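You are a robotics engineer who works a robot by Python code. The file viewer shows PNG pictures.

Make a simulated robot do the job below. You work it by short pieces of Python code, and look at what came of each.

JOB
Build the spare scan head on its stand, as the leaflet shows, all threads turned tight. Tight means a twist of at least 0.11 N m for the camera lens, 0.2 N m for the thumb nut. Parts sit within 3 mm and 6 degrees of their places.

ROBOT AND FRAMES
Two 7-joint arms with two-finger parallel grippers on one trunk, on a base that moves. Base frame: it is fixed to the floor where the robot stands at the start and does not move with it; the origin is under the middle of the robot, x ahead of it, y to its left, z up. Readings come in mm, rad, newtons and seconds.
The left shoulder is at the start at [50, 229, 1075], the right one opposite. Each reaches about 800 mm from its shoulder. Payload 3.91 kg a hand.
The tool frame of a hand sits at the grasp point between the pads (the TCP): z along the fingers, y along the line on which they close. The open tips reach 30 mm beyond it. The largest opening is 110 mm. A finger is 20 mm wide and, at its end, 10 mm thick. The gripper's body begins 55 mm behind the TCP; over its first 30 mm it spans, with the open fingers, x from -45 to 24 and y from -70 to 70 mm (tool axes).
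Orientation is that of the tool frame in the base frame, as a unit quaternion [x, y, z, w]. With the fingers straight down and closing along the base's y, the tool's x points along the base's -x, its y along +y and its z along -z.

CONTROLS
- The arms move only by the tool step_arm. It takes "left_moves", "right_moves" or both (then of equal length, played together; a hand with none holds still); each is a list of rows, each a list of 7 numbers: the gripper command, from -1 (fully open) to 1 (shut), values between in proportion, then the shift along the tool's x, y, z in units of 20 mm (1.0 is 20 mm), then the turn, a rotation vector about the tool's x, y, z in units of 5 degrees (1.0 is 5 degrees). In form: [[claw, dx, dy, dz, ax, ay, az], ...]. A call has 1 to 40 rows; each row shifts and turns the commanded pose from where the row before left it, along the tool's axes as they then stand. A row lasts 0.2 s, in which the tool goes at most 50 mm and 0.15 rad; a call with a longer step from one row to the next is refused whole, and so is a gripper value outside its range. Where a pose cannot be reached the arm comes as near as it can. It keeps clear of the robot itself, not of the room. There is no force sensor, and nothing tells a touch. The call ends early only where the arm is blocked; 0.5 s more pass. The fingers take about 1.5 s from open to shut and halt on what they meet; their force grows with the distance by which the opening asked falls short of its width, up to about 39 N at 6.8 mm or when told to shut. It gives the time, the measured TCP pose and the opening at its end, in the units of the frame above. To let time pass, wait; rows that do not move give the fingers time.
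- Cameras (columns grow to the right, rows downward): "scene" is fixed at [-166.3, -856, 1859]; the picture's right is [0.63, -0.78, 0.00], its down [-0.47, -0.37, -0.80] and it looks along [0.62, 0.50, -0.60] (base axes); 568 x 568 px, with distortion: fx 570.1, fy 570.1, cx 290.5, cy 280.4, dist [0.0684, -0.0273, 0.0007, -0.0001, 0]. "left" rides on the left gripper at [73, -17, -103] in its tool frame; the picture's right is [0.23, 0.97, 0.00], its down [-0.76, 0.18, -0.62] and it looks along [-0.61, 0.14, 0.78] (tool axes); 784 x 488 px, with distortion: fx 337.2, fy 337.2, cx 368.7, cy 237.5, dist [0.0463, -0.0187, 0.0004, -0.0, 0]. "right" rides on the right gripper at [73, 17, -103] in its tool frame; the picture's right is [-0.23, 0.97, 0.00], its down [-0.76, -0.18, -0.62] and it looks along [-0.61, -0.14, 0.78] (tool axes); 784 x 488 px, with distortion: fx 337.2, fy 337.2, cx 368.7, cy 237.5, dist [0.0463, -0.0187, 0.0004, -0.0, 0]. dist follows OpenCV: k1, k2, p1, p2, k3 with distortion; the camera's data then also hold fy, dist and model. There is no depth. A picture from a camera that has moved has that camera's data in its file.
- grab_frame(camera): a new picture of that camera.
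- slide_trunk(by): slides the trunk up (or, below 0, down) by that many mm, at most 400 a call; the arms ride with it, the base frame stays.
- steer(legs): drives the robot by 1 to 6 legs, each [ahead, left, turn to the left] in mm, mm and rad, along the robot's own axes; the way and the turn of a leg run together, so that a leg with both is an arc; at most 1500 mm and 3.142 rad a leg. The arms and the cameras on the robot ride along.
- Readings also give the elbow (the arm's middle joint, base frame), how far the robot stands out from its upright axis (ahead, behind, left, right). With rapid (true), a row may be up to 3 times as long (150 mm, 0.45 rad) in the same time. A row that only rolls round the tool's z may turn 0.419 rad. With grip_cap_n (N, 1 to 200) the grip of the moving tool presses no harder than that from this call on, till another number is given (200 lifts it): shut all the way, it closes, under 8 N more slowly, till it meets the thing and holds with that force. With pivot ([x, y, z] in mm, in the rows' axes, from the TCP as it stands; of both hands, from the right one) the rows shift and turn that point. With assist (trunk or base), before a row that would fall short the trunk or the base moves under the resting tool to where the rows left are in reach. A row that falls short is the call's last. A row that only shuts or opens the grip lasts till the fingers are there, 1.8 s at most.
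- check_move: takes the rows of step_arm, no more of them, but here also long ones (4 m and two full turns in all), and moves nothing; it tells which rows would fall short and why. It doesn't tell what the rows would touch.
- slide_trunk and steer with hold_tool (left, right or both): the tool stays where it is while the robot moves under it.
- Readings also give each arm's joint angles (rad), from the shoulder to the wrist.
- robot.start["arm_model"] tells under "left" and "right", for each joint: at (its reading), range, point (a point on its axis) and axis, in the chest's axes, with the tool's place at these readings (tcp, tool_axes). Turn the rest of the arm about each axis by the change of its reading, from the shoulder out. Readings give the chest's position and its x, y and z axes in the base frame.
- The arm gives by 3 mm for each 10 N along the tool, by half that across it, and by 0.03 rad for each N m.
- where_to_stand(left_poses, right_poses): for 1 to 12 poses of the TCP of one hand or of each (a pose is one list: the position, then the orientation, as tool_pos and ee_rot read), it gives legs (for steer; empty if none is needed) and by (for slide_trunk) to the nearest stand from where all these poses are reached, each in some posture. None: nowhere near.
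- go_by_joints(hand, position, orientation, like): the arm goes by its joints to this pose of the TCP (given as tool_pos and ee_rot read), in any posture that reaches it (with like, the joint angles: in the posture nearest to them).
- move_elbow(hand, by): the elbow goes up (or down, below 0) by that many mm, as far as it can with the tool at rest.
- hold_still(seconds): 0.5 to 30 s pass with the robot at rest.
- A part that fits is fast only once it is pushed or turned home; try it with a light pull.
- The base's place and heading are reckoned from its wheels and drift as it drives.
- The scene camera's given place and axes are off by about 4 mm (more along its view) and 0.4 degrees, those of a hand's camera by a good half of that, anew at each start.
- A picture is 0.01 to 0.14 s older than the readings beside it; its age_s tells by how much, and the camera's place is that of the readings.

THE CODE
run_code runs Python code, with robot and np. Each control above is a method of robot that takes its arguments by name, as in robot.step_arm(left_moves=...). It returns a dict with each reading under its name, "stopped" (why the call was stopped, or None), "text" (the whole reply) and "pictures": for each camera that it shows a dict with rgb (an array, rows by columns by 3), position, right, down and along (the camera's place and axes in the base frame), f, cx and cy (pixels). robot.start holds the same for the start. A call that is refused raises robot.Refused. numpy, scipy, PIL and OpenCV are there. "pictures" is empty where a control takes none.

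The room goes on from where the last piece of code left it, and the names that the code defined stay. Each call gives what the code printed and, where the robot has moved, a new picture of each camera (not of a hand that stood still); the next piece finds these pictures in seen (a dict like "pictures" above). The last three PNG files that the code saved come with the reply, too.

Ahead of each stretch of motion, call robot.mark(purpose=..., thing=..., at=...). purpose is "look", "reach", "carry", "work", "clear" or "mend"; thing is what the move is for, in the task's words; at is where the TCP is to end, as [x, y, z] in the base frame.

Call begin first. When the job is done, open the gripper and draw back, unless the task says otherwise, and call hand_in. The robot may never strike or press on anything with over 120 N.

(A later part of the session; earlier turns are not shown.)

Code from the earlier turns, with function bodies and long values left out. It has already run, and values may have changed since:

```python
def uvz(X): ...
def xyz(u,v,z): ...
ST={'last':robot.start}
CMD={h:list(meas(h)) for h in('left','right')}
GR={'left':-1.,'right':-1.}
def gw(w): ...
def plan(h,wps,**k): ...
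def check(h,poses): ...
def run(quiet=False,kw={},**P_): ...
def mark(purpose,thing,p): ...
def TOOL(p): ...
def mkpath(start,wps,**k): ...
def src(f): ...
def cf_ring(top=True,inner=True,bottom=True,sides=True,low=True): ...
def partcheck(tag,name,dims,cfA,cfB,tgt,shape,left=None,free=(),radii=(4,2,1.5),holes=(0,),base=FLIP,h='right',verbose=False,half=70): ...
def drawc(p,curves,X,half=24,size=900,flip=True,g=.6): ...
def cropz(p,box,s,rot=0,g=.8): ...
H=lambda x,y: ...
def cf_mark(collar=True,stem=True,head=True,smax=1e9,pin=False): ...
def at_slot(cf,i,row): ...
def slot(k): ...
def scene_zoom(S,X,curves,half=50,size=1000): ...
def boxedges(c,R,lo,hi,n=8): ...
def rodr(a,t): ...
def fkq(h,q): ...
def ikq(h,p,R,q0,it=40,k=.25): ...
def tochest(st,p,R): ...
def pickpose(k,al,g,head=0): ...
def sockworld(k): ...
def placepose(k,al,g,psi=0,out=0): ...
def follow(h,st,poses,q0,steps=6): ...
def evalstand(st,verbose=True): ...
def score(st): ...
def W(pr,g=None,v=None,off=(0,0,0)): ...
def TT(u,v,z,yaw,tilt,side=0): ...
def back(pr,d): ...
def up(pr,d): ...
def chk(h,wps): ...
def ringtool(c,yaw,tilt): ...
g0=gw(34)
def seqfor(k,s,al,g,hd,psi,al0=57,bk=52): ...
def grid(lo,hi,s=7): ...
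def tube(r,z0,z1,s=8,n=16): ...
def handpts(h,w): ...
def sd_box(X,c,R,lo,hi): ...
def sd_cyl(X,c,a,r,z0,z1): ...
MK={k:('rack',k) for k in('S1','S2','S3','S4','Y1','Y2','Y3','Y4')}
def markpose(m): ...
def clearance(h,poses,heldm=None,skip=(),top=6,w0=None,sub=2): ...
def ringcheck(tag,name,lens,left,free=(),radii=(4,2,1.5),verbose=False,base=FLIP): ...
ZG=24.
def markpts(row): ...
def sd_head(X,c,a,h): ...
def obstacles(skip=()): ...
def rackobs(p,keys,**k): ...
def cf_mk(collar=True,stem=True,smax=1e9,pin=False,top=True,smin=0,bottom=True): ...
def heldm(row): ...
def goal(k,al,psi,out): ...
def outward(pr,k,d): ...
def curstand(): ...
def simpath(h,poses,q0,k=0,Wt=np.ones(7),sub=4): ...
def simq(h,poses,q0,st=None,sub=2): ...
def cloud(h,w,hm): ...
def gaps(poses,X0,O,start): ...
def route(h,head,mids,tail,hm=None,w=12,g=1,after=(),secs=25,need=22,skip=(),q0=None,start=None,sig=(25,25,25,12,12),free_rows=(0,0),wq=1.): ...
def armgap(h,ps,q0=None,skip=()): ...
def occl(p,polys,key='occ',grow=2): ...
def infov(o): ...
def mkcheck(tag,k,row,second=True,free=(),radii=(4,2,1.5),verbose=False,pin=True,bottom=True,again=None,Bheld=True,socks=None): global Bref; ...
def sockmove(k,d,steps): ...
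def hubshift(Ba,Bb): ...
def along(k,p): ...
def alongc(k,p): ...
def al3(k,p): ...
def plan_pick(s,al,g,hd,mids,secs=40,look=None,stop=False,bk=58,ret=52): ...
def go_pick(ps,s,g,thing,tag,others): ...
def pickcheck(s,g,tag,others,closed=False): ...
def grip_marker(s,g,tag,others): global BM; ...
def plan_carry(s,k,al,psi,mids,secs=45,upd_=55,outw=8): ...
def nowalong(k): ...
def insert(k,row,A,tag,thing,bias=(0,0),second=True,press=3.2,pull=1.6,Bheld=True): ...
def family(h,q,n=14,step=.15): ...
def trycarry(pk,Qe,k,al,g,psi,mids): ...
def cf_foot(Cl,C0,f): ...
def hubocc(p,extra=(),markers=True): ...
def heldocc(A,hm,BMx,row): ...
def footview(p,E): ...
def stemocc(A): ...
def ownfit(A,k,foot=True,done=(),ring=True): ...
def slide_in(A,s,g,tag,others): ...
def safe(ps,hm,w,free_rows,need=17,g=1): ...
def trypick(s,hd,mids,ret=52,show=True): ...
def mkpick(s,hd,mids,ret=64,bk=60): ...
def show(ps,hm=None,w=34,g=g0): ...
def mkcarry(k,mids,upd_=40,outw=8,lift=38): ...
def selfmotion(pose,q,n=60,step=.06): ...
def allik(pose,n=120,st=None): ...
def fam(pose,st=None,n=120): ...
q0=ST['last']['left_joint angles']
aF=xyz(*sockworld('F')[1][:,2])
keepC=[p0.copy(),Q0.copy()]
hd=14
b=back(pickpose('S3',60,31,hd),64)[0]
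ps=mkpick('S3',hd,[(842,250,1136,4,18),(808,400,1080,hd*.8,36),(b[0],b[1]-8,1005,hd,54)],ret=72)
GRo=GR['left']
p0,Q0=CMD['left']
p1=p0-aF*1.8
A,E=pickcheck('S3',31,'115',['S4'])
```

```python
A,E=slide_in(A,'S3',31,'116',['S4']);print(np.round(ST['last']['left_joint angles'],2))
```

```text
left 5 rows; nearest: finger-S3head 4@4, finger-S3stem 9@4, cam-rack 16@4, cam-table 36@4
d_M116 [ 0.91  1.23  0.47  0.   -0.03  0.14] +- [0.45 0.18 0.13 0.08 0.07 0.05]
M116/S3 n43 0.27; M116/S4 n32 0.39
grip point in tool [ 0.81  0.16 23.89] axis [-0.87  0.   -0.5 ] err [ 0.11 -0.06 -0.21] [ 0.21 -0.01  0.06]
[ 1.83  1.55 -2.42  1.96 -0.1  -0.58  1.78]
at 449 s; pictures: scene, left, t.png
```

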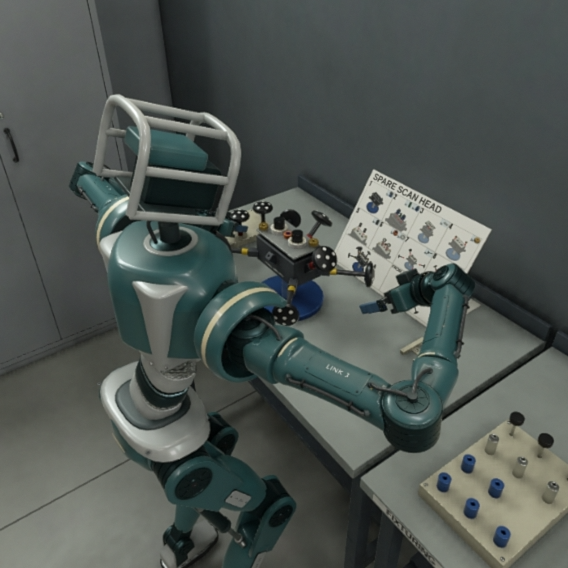

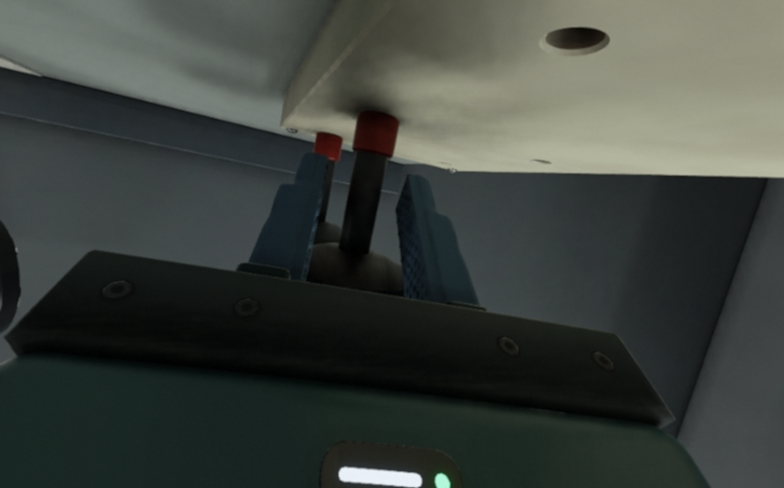

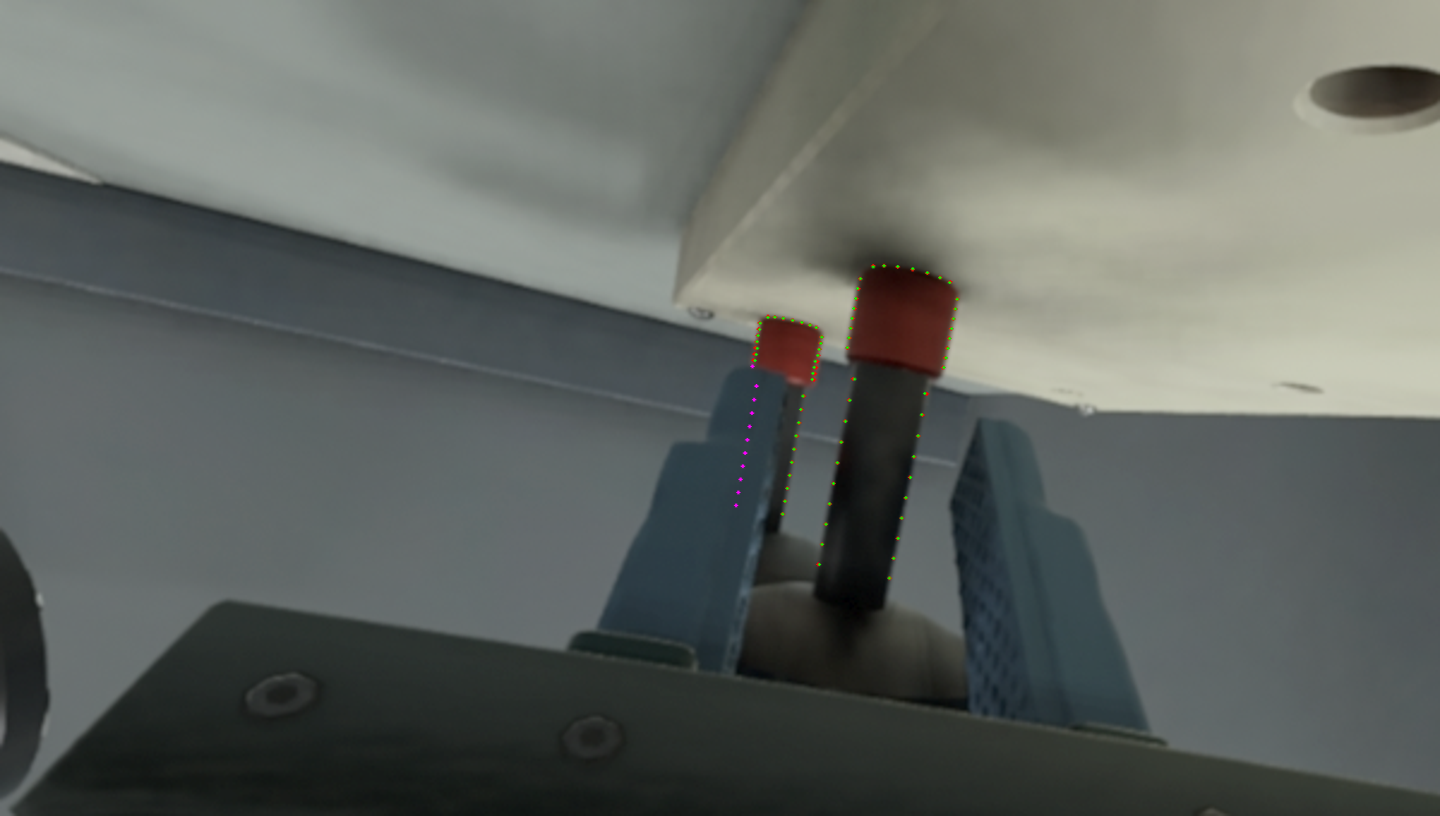

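```python
A=grip_marker('S3',31,'117',['S4']);print(A['w'])
for mids in([(815,455,1010,28,42),(795,375,1085,62,22)],[(820,440,1030,35,35)],[(825,450,1000,25,45),(800,370,1075,60,25)]):
    ps=mkcarry('L',mids)
    show(ps,heldm('S'),12,1);clearance('left',ps,heldm('S'),top=9);print(armgap('left',ps),check('left',ps),[uvz(q[0]-CMD['left'][0]).round(1).tolist() for q in ps[:4]])
    Q,Er,El=simq('left',ps,ST['last']['left_joint angles']);print(Q[-1].round(2),np.abs(np.diff(Q,axis=0)).max(1).round(2))
```

```text
width 12.8 t 449.6
d_M117 [-0.81  1.38  0.77  0.02 -0.03 -0.12] +- [0.48 0.2  0.14 0.11 0.07 0.06]
M117/S3 n42 0.36; M117/S4 n28 0.40
grip point in tool [ 0.49 -0.1  25.18] axis [-0.87  0.   -0.5 ] err [-1.21 -0.03  0.16] [ 0.25 -0.01 -0.22]
in hand [27.36 -0.23 40.64]
12.8
margins [0.81 0.94 0.16 0.37 1.09 0.2  0.51] err 0.4 gaps [-10, -3, 14, 34, 54, 38, 46, 70, 66, 59, 66, 70, 59, 50, 34, 21, 8, 5]
left 18 rows; nearest: pin-rack -10@0, pin-sockL 5@17, pin-table 12@0, pin-hub 19@17, head-S4head 23@0, cam-Y4head 30@4, pin-nut 32@17, wrist-Y4head 46@0, pin-lens 49@17
(37, 'Y4head', 0) every row is in reach [[0.0, 0.0, 4.6], [0.0, 0.0, 17.8], [-0.4, -2.7, 38.0], [-2.5, -16.2, 61.7]]
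[ 2.09  0.88 -1.93  1.91  1.74 -1.73  2.49] [0.11 0.18 0.28 0.2  0.17 0.14 0.11 0.12 0.12 0.11 0.13 0.14 0.15 0.14 0.1  0.04 0.01]
margins [0.81 0.94 0.16 0.4  1.09 0.21 0.51] err 0.4 gaps [-10, -3, 13, 33, 52, 67, 49, 75, 63, 51, 55, 56, 53, 46, 33, 21, 8, 5]
left 18 rows; nearest: pin-rack -10@0, pin-sockL 5@17, pin-table 11@0, pin-hub 19@17, head-S4head 23@0, pin-nut 32@17, cam-Y4head 33@4, wrist-Y4head 45@0, pin-lens 49@17
(37, 'Y4head', 0) every row is in reach [[0.0, 0.0, 4.5], [0.0, 0.0, 17.7], [-0.1, -2.5, 37.8], [-0.5, -15.2, 59.8]]
[ 2.09  0.88 -1.93  1.91  1.74 -1.73  2.49] [0.11 0.17 0.27 0.19 0.17 0.15 0.12 0.13 0.14 0.14 0.13 0.13 0.13 0.13 0.09 0.04 0.01]
margins [0.81 0.94 0.16 0.37 1.09 0.2  0.51] err 0.4 gaps [-10, -3, 13, 34, 55, 30, 48, 55, 43, 45, 54, 57, 52, 45, 32, 21, 8, 5]
left 18 rows; nearest: pin-rack -10@0, pin-sockL 5@17, pin-table 12@0, pin-hub 19@17, head-S4head 23@0, cam-Y4head 29@4, pin-nut 32@17, cam-nut 43@8, wrist-Y4head 45@0
(37, 'Y4head', 0) every row is in reach [[0.0, 0.0, 4.6], [0.0, 0.0, 17.7], [0.2, -3.2, 37.7], [1.3, -21.2, 61.7]]
[ 2.09  0.88 -1.93  1.91  1.74 -1.73  2.49] [0.11 0.17 0.27 0.2  0.17 0.13 0.12 0.12 0.12 0.11 0.12 0.13 0.13 0.13 0.09 0.04 0.01]
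at 450 s; pictures: scene, left, t.png
```

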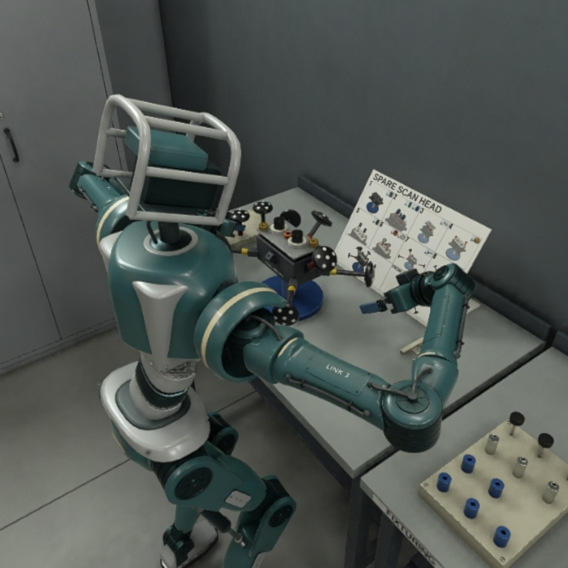

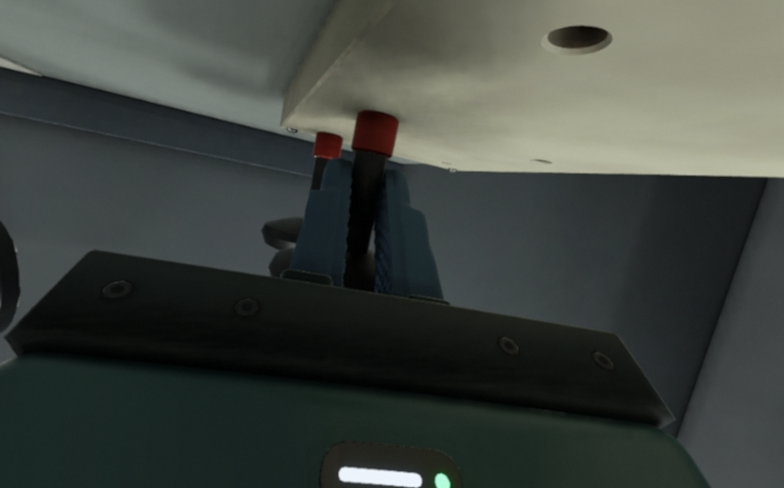

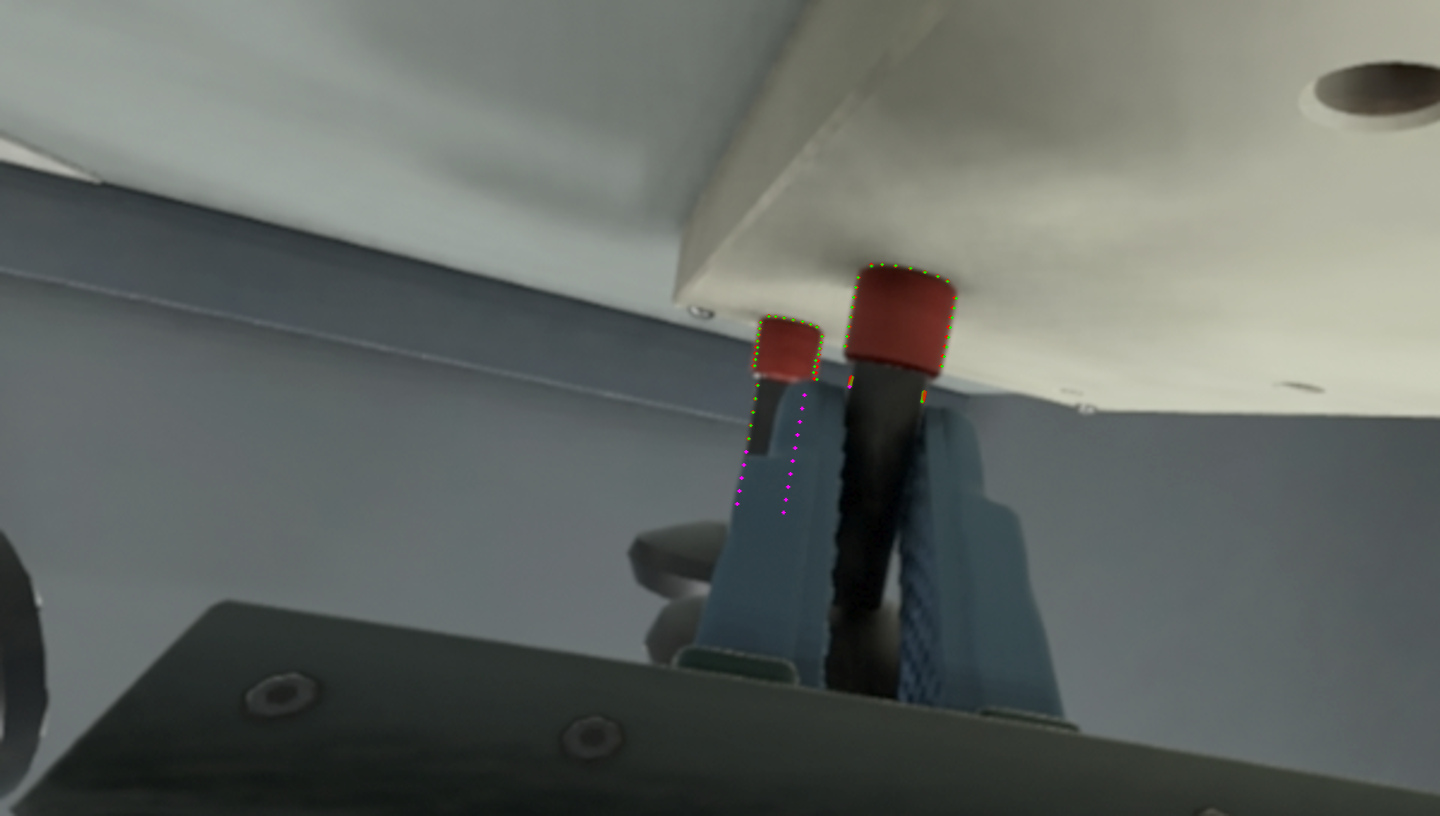

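```python
ps=mkcarry('L',[(822,442,1034,35,35)],lift=46)
show(ps,heldm('S'),12,1);print([uvz(q[0]-CMD['left'][0]).round(1).tolist() for q in ps[:5]])
if safe(ps,heldm('S'),12,(3,3)):
    mark('carry','short marker arm',W(goal('L',60,0,0))[0])
    r=run(left=ps+[ps[-1]]*3)
    A,B,E=mkcheck('118','L','S',verbose=True,radii=(6,4,2,1.5),free=['hm'],Bheld=False)
```

```text
margins [0.82 0.94 0.16 0.4  1.09 0.2  0.51] err 0.4 gaps [-10, -3, 13, 33, 53, 63, 79, 74, 67, 55, 57, 58, 55, 47, 34, 21, 9, 5]
[[0.0, 0.0, 4.8], [0.0, 0.0, 18.4], [0.0, -0.8, 36.1], [0.0, -10.8, 61.2], [0.0, -23.7, 79.4]]
safe True
left t 453.9 uvz [ 790.14  294.02 1073.7 ] err [ 0.67 -1.26 -0.58] rot err deg [ 0.19 -0.09 -0.29] w 12.8 q [2.047, 0.885, -1.874, 1.913, 1.717, -1.756, 2.499] elbow [ 596.75  476.84 1262.2 ] chest z 1167.9
d_B118 [ 0.92 -2.65 -3.46  0.68  0.13  0.  ] +- [0.63 0.85 0.64 0.11 0.09 0.1 ]
d_M118 [ 0.1  -0.48 -0.3   0.18  0.08 -0.16] +- [0.17 0.2  0.37 0.09 0.14 0.11]
hm [27.51 -0.23 40.05 -0.08 -0.09  0.  ] +- [0.14 0.05 0.39 0.22 0.29 0.  ]
M118/plate n15 0.45; M118/sock n0 0.00; M118/sock n6 0.71; M118/sring n11 0.41; M118/held n48 0.34; B118/plate n13 0.36; B118/sock n41 0.66; B118/sring n0 0.00
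118 L tip in socket [-0.56  0.79  3.61] collar [-0.54  0.88 17.6 ] tilt [0.07 0.37] hm [27.51 -0.23 40.05 -0.08 -0.09  0.  ] err in socket axes [-0.43  0.5  -1.66] [ 0.28 -0.13  0.02] w 12.8
at 454 s; pictures: scene, left, t.png
```

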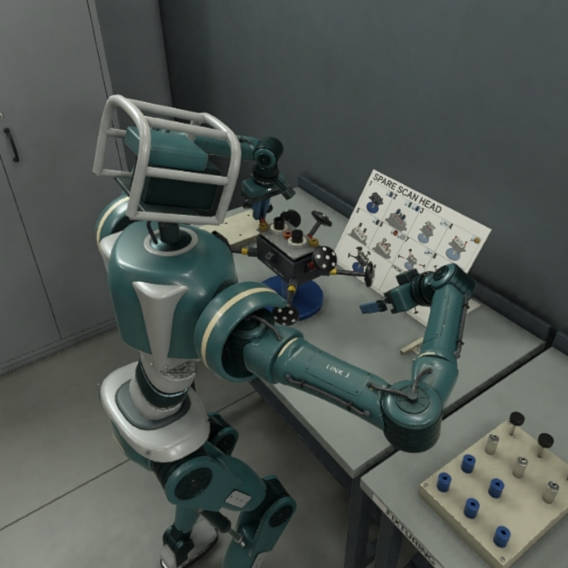

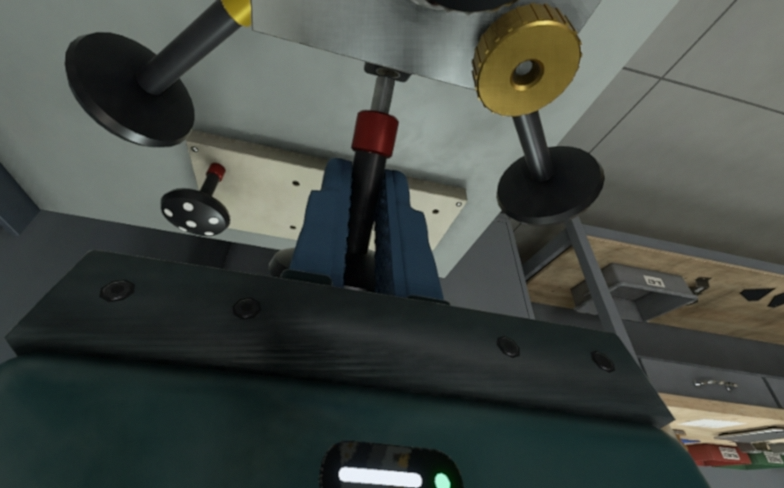

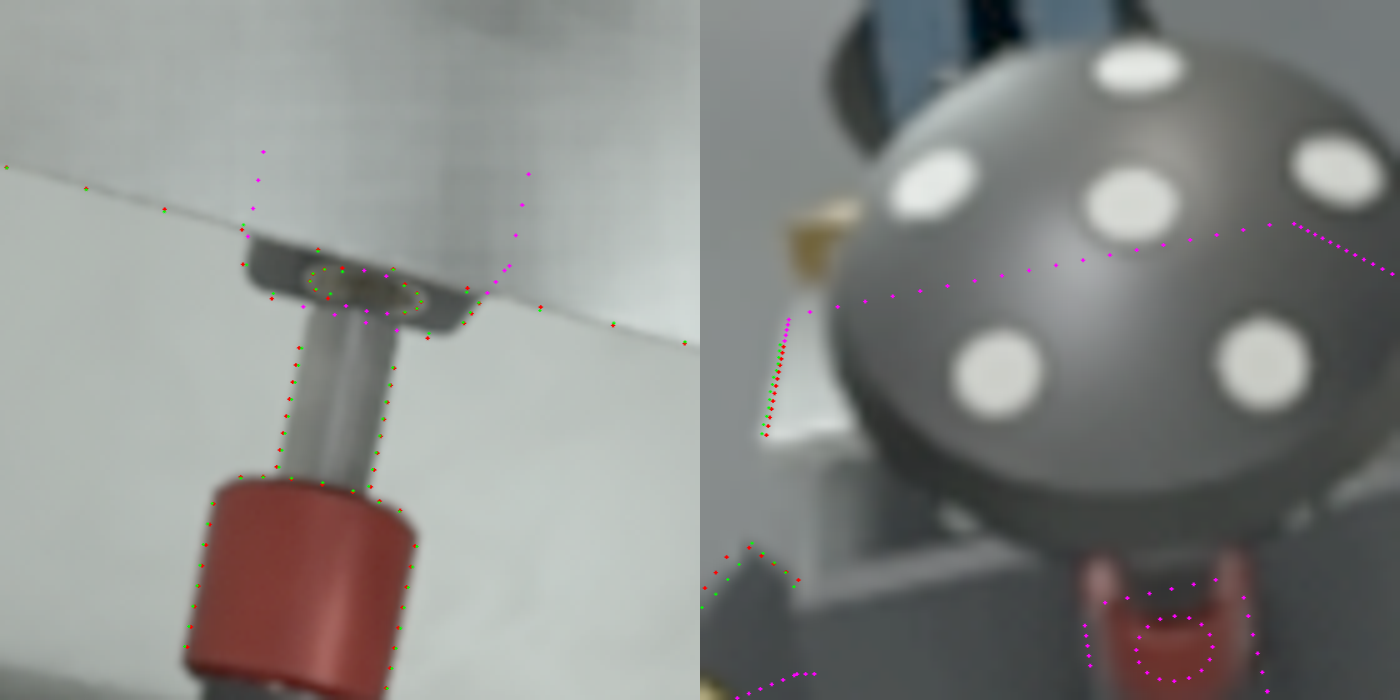

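```python
A,B,E=insert('L','S',A,'119','short marker arm',bias=(-.15,.25),Bheld=False)
```

```text
entry: travel 7.12, short by -0.10
home: travel 16.89 (expected 16.92), pressing by 3.22
pull: came out 0.00, pulling by 1.60
119q L tip in socket [ -0.66  -0.02 -13.73] collar [-0.61  0.04  0.25] tilt [0.21 0.23] hm [27.51 -0.23 40.05 -0.08 -0.09  0.  ] err in socket axes [-0.81  0.09 -3.67] [ 0.14 -0.21  0.14] w 12.8
at 457 s; pictures: scene, left, t.png, t2.png
```

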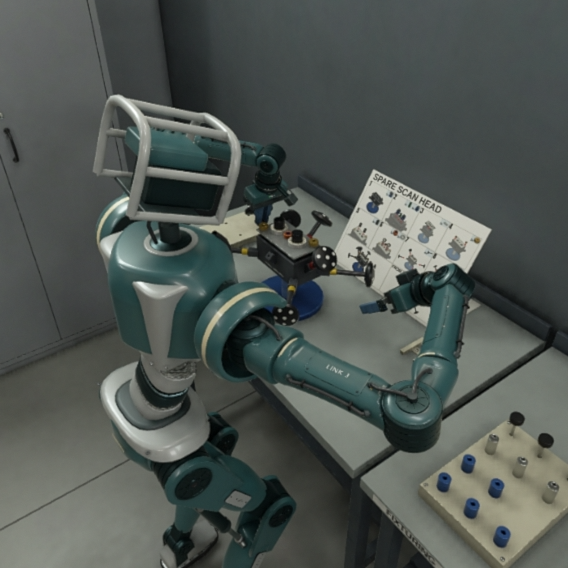

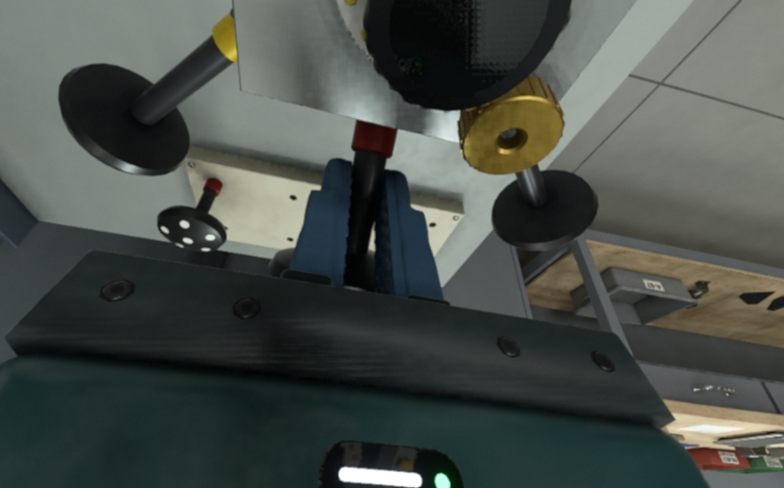

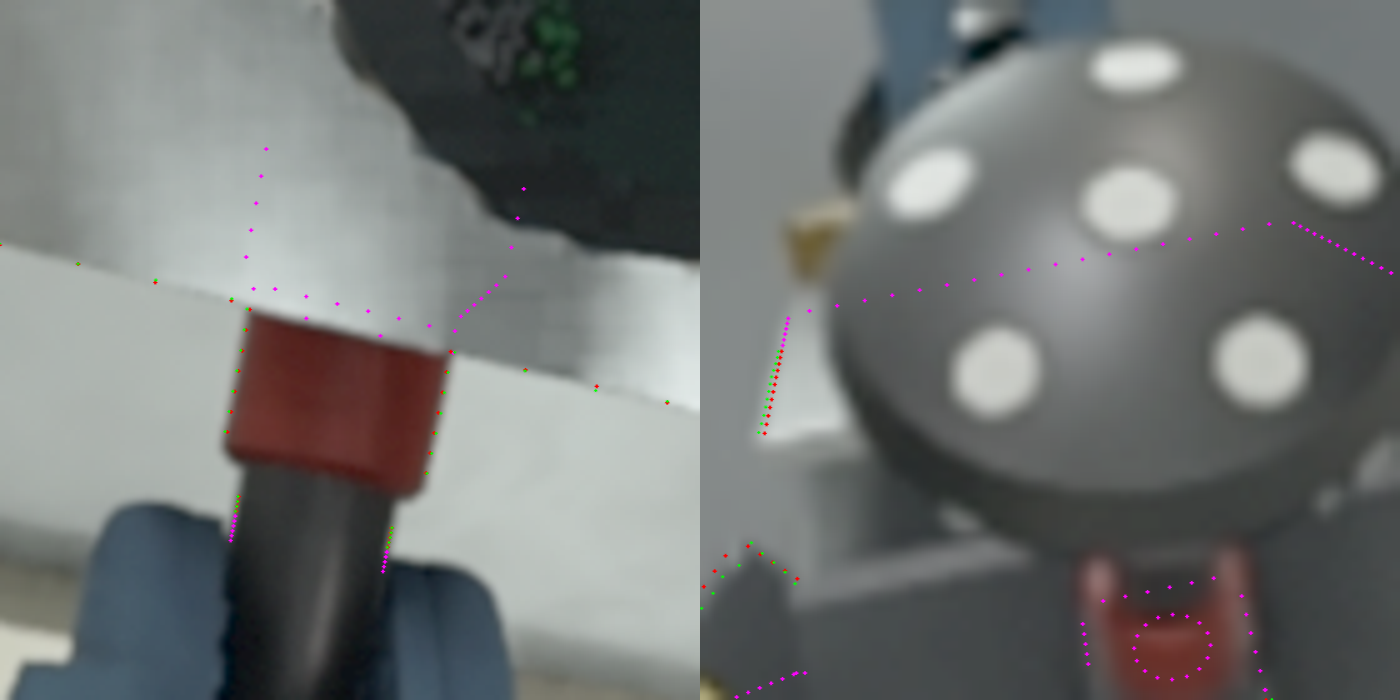

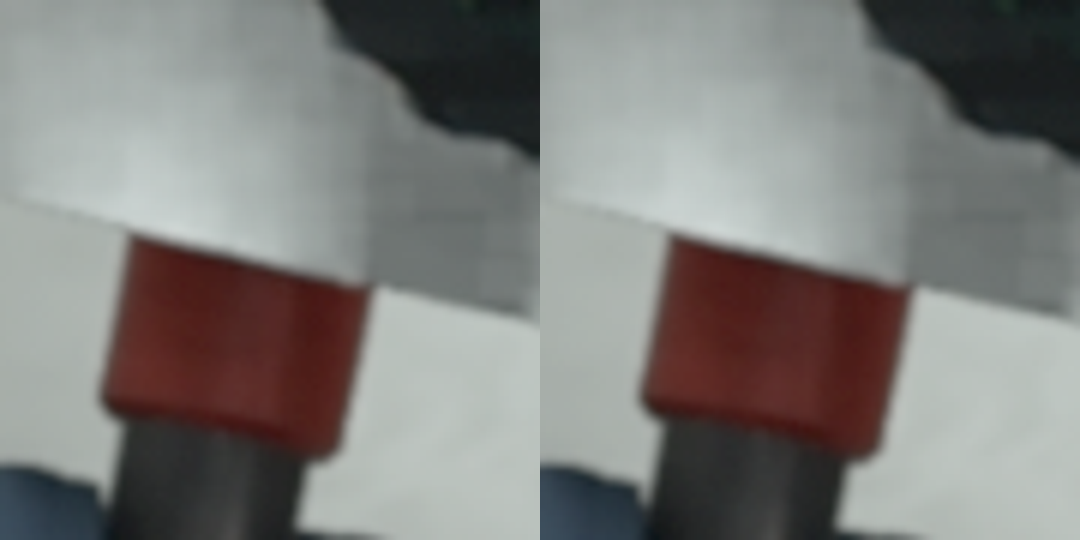

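```python
MK['S3']=('hub','L')
q0=ST['last']['left_joint angles']
p0,Q0=CMD['left'];aL=xyz(*sockworld('L')[1][:,2]);keepC=[p0.copy(),Q0.copy()];CMD['left'][0]=p0-aL*2.0
for hd in(14,22):
  b=back(pickpose('S4',60,31,hd),64)[0];print(b.round())
  for mids in([(835,285,1160,72,18),(880,420,1090,42,36),(b[0],b[1]-6,1005,hd+4,53)],[(800,275,1170,80,16),(860,420,1110,45,34),(b[0],b[1]-6,1005,hd+4,53)]):
    ps=mkpick('S4',hd,mids,ret=72)
    show(ps);GRo=GR['left'];GR['left']=g0;clearance('left',ps,top=8);GR['left']=GRo;print(armgap('left',ps))
    pk=pickpose('S4',60,31,hd);Q,Er,El=simq('left',ps+[W(back(pk,d),g0) for d in(40,20,0)],q0);print(Q[-4].round(2),Q[-1].round(2),np.abs(np.diff(Q,axis=0)).max(1).round(2))
  trycarry(pk,Q[-1],'N',60,31,0,[(880,480,1060,hd-10,35),(760,400,1150,-70,15),(680,250,1150,-150,15)])
CMD['left']=keepC
```

```text
[858. 488. 937.]
margins [0.83 1.06 0.38 0.5  1.05 0.14 0.47] err 0.4 gaps [4, 4, 5, 17, 30, 33, 38, 50, 64, 38, 21, 14, 20, 49, 31, 15, 14]
left 17 rows; nearest: finger-S3head 3@2, finger-S3stem 10@0, finger-S4head 12@16, cam-S3head 13@11, finger-nut 24@0, finger-sockL 25@0, finger-hub 28@0, cam-S3stem 33@11
(45, 'Y4head', 16)
[ 1.71  1.47 -2.18  1.93  0.12 -0.61  1.61] [ 1.61  1.28 -2.17  1.68  0.04 -0.52  1.8 ] [0.04 0.04 0.15 0.18 0.17 0.14 0.14 0.14 0.13 0.12 0.14 0.16 0.19 0.23 0.25 0.1  0.08 0.08 0.09]
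margins [0.8  1.06 0.38 0.49 1.03 0.1  0.47] err 0.4 gaps [4, 4, 4, 18, 39, 39, 40, 46, 63, 59, 45, 28, 25, 34, 50, 29, 15, 14]
left 18 rows; nearest: finger-S3head 3@0, finger-S3stem 10@0, finger-S4head 12@17, finger-nut 24@0, finger-sockL 25@0, cam-S3head 25@12, finger-hub 27@0, body-lens 39@0
(45, 'Y4head', 17)
[ 1.71  1.47 -2.18  1.93  0.12 -0.61  1.61] [ 1.61  1.28 -2.17  1.68  0.04 -0.52  1.8 ] [0.04 0.04 0.08 0.17 0.16 0.15 0.15 0.15 0.15 0.11 0.13 0.15 0.17 0.19 0.22 0.24 0.09 0.08 0.08 0.09]
N 0 34 end [ 2.2   0.7  -1.9   2.03  2.28 -1.56 -1.97] margins [0.47 1.08 0.21 0.47 0.51 0.29 1.  ] err 0.4 fastest 0.46
[861. 478. 937.]
margins [0.83 1.14 0.39 0.48 1.05 0.14 0.47] err 0.4 gaps [4, 4, 5, 18, 30, 33, 39, 52, 60, 34, 11, 4, 26, 32, 15, 14]
left 16 rows; nearest: finger-S3head 3@0, cam-S3head 4@11, finger-S3stem 10@0, finger-S4head 12@15, cam-S3stem 23@11, wrist-Y4head 24@15, finger-nut 24@0, finger-sockL 25@0
(23, 'Y4head', 15)
[ 1.7   1.39 -2.18  1.96  0.13 -0.82  1.73] [ 1.61  1.23 -2.18  1.71  0.1  -0.71  1.85] [0.04 0.05 0.16 0.18 0.17 0.14 0.14 0.14 0.12 0.15 0.18 0.21 0.24 0.21 0.08 0.08 0.09 0.09]
margins [0.8  1.14 0.39 0.48 1.03 0.1  0.47] err 0.4 gaps [4, 4, 4, 19, 39, 39, 40, 48, 64, 57, 38, 15, 12, 35, 30, 15, 14]
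left 17 rows; nearest: finger-S3head 3@0, finger-S3stem 10@0, cam-S3head 12@12, finger-S4head 12@16, wrist-Y4head 24@16, finger-nut 24@0, finger-sockL 25@0, finger-hub 27@0
(23, 'Y4head', 16)
[ 1.69  1.39 -2.18  1.96  0.13 -0.83  1.73] [ 1.61  1.23 -2.17  1.71  0.1  -0.71  1.84] [0.04 0.05 0.09 0.17 0.16 0.16 0.16 0.15 0.14 0.12 0.16 0.17 0.2  0.22 0.2  0.07 0.08 0.09 0.09]
N 0 35 end [ 2.12  0.72 -1.81  2.03  2.24 -1.61 -1.93] margins [0.58 1.1  0.34 0.46 0.54 0.25 1.04] err 0.4 fastest 0.36
at 457 s; pictures: none, as the robot has not moved
```

```python
CMD['left']=[p0-aL*2.0,Q0]
hd=12;b=back(pickpose('S4',60,31,hd),64)[0];pk=pickpose('S4',60,31,hd)
C_=[]
for mids in([(808,278,1168,78,16),(868,445,1110,36,28),(b[0],b[1]+2,1005,hd+3,52)],[(808,278,1168,78,16),(862,460,1100,30,34),(b[0],b[1],1005,hd+2,54)]):
    ps=mkpick('S4',hd,mids,ret=72);C_.append(ps)
    show(ps);GRo=GR['left'];GR['left']=g0;clearance('left',ps,top=9);GR['left']=GRo;print(armgap('left',ps))
    Q,Er,El=simq('left',ps+[W(back(pk,d),g0) for d in(40,20,0)],q0);print(Q[-4].round(2),Q[-1].round(2),np.abs(np.diff(Q,axis=0)).max(1).round(2))
CMD['left']=keepC
for ps in C_: print(check('left',ps))
```

```text
margins [0.81 1.03 0.43 0.54 1.04 0.11 0.47] err 0.4 gaps [4, 4, 5, 19, 38, 38, 43, 53, 68, 83, 76, 61, 55, 56, 54, 29, 14, 14]
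left 18 rows; nearest: finger-S3head 3@0, finger-S3stem 10@0, finger-S4head 12@17, finger-nut 24@0, finger-sockL 25@0, finger-hub 28@0, body-lens 39@0, finger-S4stem 39@17, cam-rack 44@17
(52, 'Y4head', 17)
[ 1.67  1.49 -2.13  1.92  0.13 -0.55  1.57] [ 1.57  1.3  -2.12  1.67  0.04 -0.47  1.76] [0.04 0.05 0.12 0.18 0.18 0.18 0.18 0.18 0.19 0.16 0.13 0.15 0.17 0.2  0.26 0.29 0.12 0.08 0.08 0.09]
margins [0.81 1.03 0.41 0.52 1.04 0.11 0.47] err 0.4 gaps [4, 4, 5, 20, 38, 38, 41, 49, 63, 73, 72, 66, 63, 62, 56, 30, 15, 14]
left 18 rows; nearest: finger-S3head 3@0, finger-S3stem 10@0, finger-S4head 12@17, finger-nut 24@0, finger-sockL 25@0, finger-hub 28@0, body-lens 39@0, finger-S4stem 39@17, cam-rack 44@17
(52, 'Y4head', 17)
[ 1.69  1.49 -2.15  1.92  0.13 -0.55  1.57] [ 1.58  1.29 -2.14  1.67  0.03 -0.47  1.77] [0.04 0.05 0.12 0.18 0.17 0.16 0.17 0.17 0.17 0.18 0.14 0.16 0.19 0.21 0.26 0.27 0.11 0.08 0.08 0.09]
every row is in reach
every row is in reach
at 457 s; pictures: scene
```

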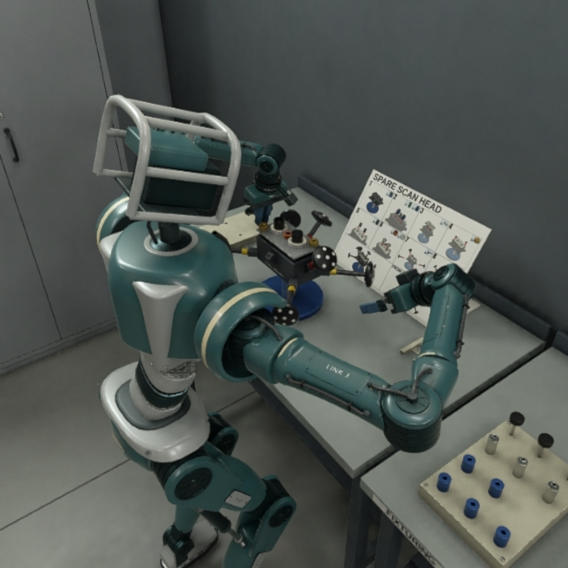

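```python
p0,Q0=CMD['left'];p1=p0-aL*2.0
mids=[(808,278,1168,78,16),(862,460,1100,30,34),(b[0],b[1],1005,hd+2,54)]
ps=mkpath((p1,Q0,g0),[(p1-Q0[:,2]*72+Q0[:,0]*5,Q0,g0,26)]+[W(TT(*m),g0) for m in mids]+[W(back(pk,60),g0,34)],blend=30)
show(ps);print(check('left',ps))
mark('clear','short marker arm',p1-Q0[:,2]*66)
run(left=[(p1,Q0,1),(p1,Q0,g0)],quiet=True)
mark('reach','short marker arm',W(pk)[0])
r=run(left=ps+[ps[-1]]*2)
A,E=pickcheck('S4',31,'120',[])
```

```text
margins [0.81 1.03 0.41 0.52 1.03 0.11 0.46] err 0.4 gaps [4, 5, 8, 21, 38, 37, 41, 49, 63, 73, 72, 66, 63, 62, 56, 30, 15, 14]
every row is in reach
left t 461.9 uvz [861.94 488.28 933.9 ] err [-0.63 -2.13 -1.42] rot err deg [-0.17  0.1  -0.04] w 33.8 q [1.653, 1.48, -2.131, 1.911, 0.117, -0.557, 1.592] elbow [ 447.33  546.43 1162.6 ] chest z 1169.2
d_M120 [-0.72  0.62  1.25  0.03 -0.01  0.01] +- [0.76 0.29 0.31 0.1  0.12 0.12]
M120/S4 n43 0.28
grip point in tool [-1.18  0.67 85.11] axis [-0.86  0.   -0.5 ] err [-1.26 -1.09 -0.29] [-0.01  0.13  0.1 ]
at 462 s; pictures: scene, left, t.png
```

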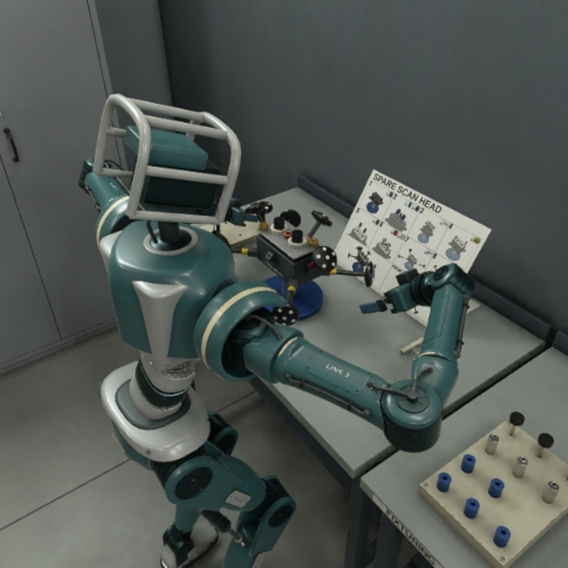

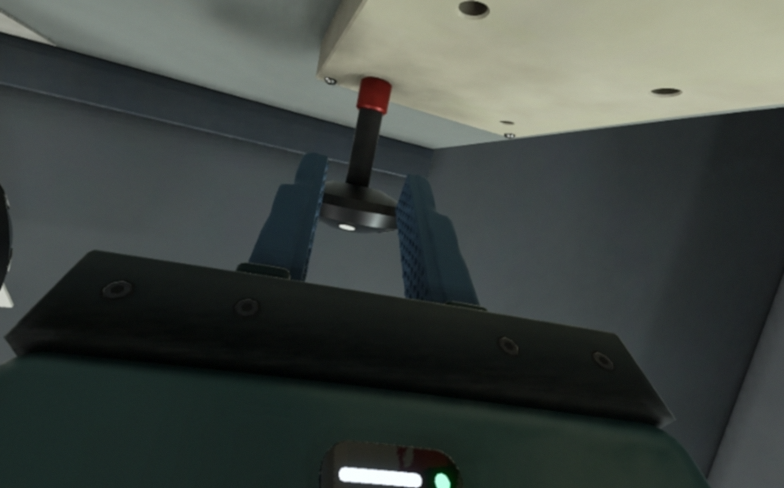

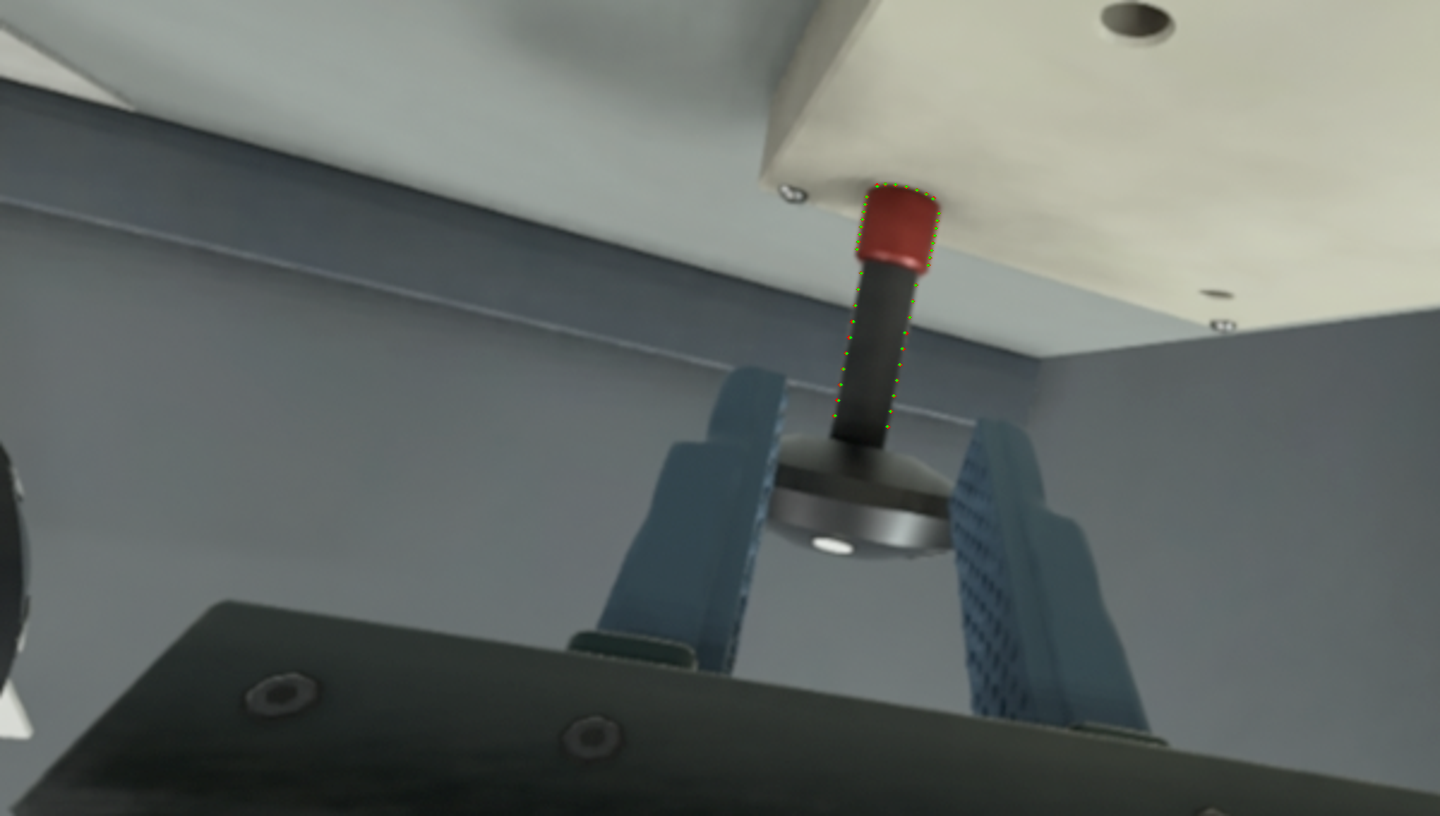

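```python
tp,tR=TOOL(A);e=tR.T@(slot('S4')+[0,0,31]-tp);p0,Q0=CMD['left'];d=np.array([e[0]*.3,e[1]*.3,0])
ps=plan('left',[(p0+Q0@(d+[0,0,14]),Q0,g0),(p0+Q0@(d+[0,0,e[2]-ZG-.2]),Q0,g0)],v=20,blend=6);clearance('left',ps,top=4)
run(left=ps+[ps[-1]],quiet=True);A,E=pickcheck('S4',31,'121',[])
```

```text
left 5 rows; nearest: finger-S4head 4@3, finger-S4stem 9@4, cam-rack 13@4, cam-table 35@4
d_M121 [ 1.55  1.76  0.96 -0.05 -0.03  0.  ] +- [0.5  0.17 0.14 0.08 0.12 0.12]
M121/S4 n43 0.29
grip point in tool [ 1.32  0.63 22.19] axis [-0.87  0.   -0.5 ] err [ 1.43 -0.56  0.42] [-0.    0.09  0.03]
at 463 s; pictures: scene, left, t.png
```

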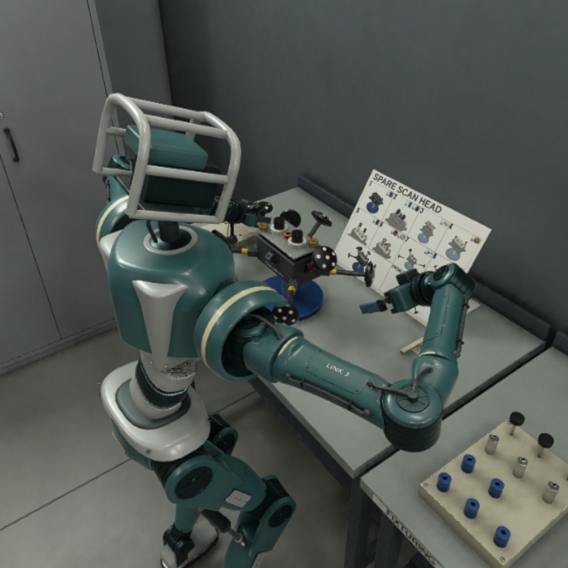

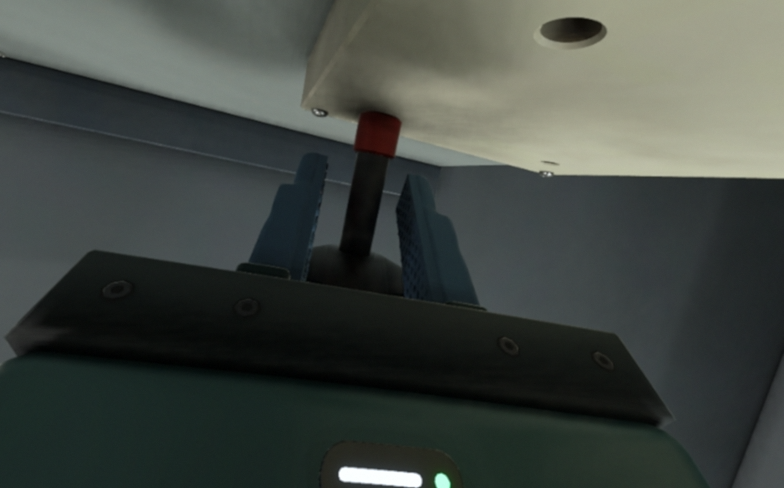

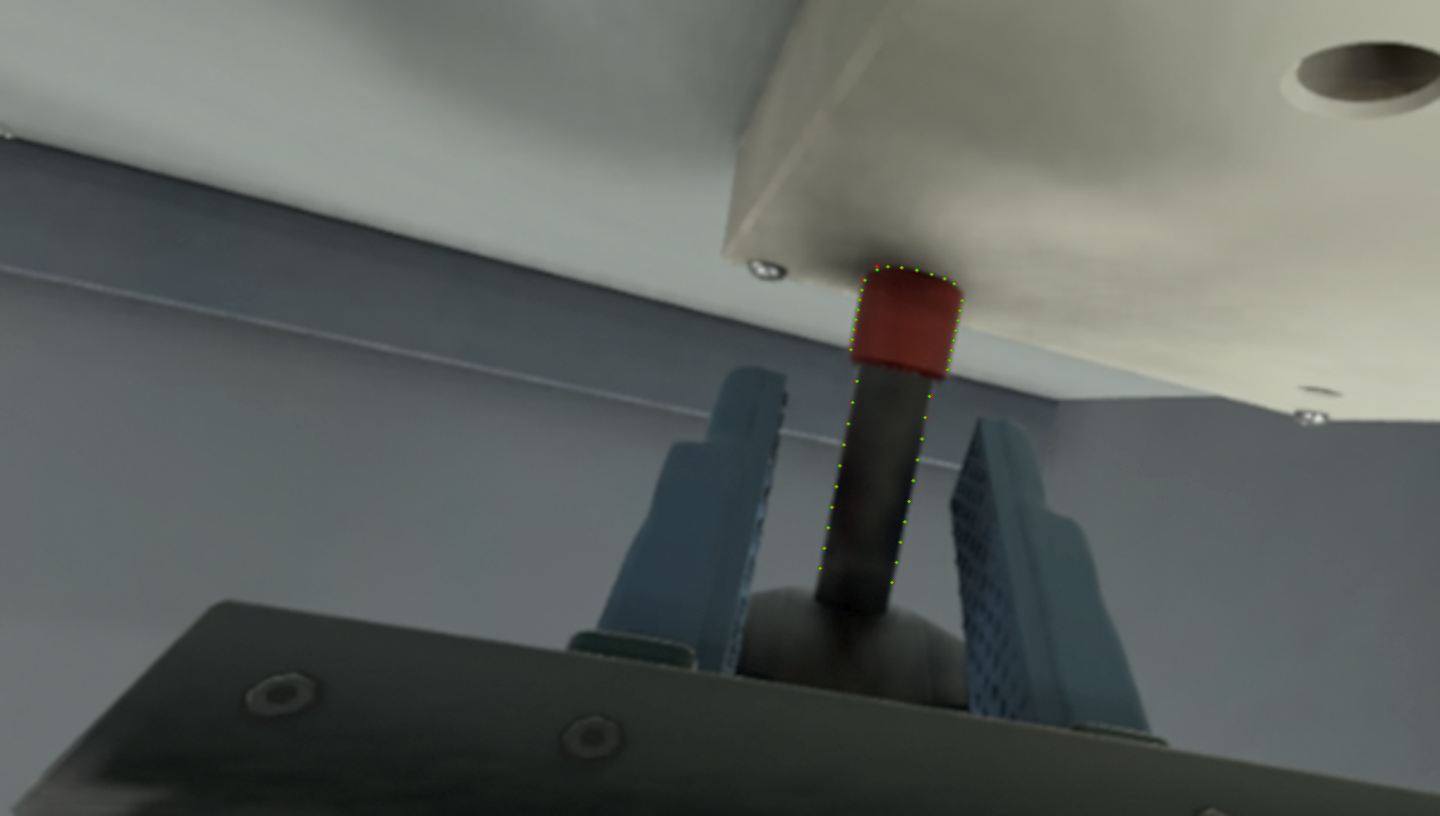

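```python
p0,Q0=CMD['left']
run(left=[(p0+Q0@[.7,.6,0],Q0,gw(24))],quiet=True)
A=grip_marker('S4',31,'122',[]);print(A['w'])
C_=[]
for mids in([(880,485,1030,0,42),(770,440,1110,-65,20),(680,290,1130,-145,15)],[(870,490,1010,-5,45),(740,440,1100,-70,22),(670,280,1120,-150,15)],[(850,480,1040,-15,40),(690,370,1125,-110,15)]):
    ps=mkcarry('N',mids,lift=44);C_.append(ps)
    show(ps,heldm('S'),12,1);clearance('left',ps,heldm('S'),top=9);print(armgap('left',ps),check('left',ps),[uvz(q[0]-CMD['left'][0]).round(1).tolist() for q in ps[:4]])
    Q,Er,El=simq('left',ps,ST['last']['left_joint angles']);print(Q[-1].round(2),np.abs(np.diff(Q,axis=0)).max(1).round(2))
```

```text
width 12.6 t 464.7
d_M122 [ 1.91  0.94  0.92  0.02 -0.01  0.  ] +- [0.62 0.22 0.16 0.12 0.12 0.12]
M122/S4 n23 0.28
grip point in tool [ 0.01 -0.51 21.42] axis [-0.86  0.   -0.5 ] err [ 1.66  0.06 -0.49] [-0.02  0.12 -0.02]
in hand [26.82 -0.51 36.98]
12.6
margins [0.5  1.08 0.18 0.45 0.54 0.29 1.01] err 0.3 gaps [-11, -2, 15, 39, 66, 88, 92, 96, 99, 92, 84, 77, 70, 65, 57, 50, 44, 40, 38, 37, 40, 40, 43, 44, 44, 46, 49, 33, 30, 29, 21, 9, 5]
left 33 rows; nearest: pin-rack -11@0, pin-sockN 5@32, pin-table 12@0, pin-hub 19@32, pin-nut 30@28, head-S3head 37@19, finger-S3head 39@21, pin-S3head 44@24, stem-S3head 44@22
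(67, 'S3head', 2) every row is in reach [[0.0, 0.0, 4.9], [0.0, 0.0, 19.0], [-0.9, -0.5, 38.1], [-9.4, -5.3, 68.1]]
[ 2.18  0.68 -1.99  2.05  2.23 -1.46 -1.99] [0.07 0.13 0.43 0.44 0.31 0.22 0.19 0.16 0.14 0.13 0.11 0.11 0.1  0.09 0.09 0.08 0.08 0.08 0.08 0.07 0.07 0.07 0.07 0.07 0.07 0.08 0.1  0.1  0.1  0.06 0.05
 0.01]
margins [0.47 1.   0.14 0.4  0.54 0.31 1.  ] err 0.4 gaps [-11, -2, 14, 35, 56, 74, 89, 94, 97, 85, 76, 70, 65, 61, 59, 55, 51, 45, 41, 42, 47, 48, 50, 50, 51, 54, 53, 40, 35, 30, 21, 9, 5]
left 33 rows; nearest: pin-rack -11@0, pin-sockN 5@32, pin-table 12@0, pin-hub 19@32, pin-nut 35@28, head-S3head 41@18, finger-S3head 47@20, pin-S3head 50@23, body-lens 52@32
(68, 'S3head', 2) every row is in reach [[0.0, 0.0, 4.8], [0.0, 0.0, 18.5], [-1.2, -0.4, 37.0], [-12.3, -3.8, 62.2]]
[ 2.2   0.68 -2.01  2.05  2.24 -1.45 -2.  ] [0.07 0.12 0.43 0.5  0.37 0.25 0.19 0.15 0.13 0.11 0.11 0.1  0.1  0.08 0.08 0.08 0.08 0.07 0.07 0.07 0.07 0.07 0.07 0.07 0.06 0.08 0.11 0.12 0.11 0.06 0.05
 0.01]
margins [0.43 1.02 0.14 0.45 0.54 0.25 1.  ] err 0.4 gaps [-11, -2, 14, 35, 56, 75, 93, 96, 93, 80, 69, 58, 49, 41, 35, 33, 34, 37, 41, 50, 59, 60, 54, 42, 41, 42, 29, 24, 27, 27, 21, 9, 5]
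left 33 rows; nearest: pin-rack -11@0, pin-sockN 5@32, pin-table 12@0, pin-hub 19@32, pin-nut 24@27, head-S3head 33@15, pin-S3head 41@24, pin-lens 50@28, body-lens 52@32
(69, 'S3head', 2) every row is in reach [[0.0, 0.0, 4.7], [0.0, 0.0, 18.4], [-1.1, -0.4, 36.7], [-12.1, -4.5, 62.0]]
[ 2.19  0.68 -2.    2.05  2.23 -1.46 -2.  ] [0.07 0.12 0.41 0.5  0.39 0.25 0.17 0.14 0.13 0.11 0.1  0.1  0.09 0.08 0.08 0.07 0.07 0.07 0.06 0.07 0.07 0.07 0.07 0.07 0.08 0.08 0.08 0.08 0.08 0.05 0.05
 0.01]
at 465 s; pictures: scene, left, t.png
```

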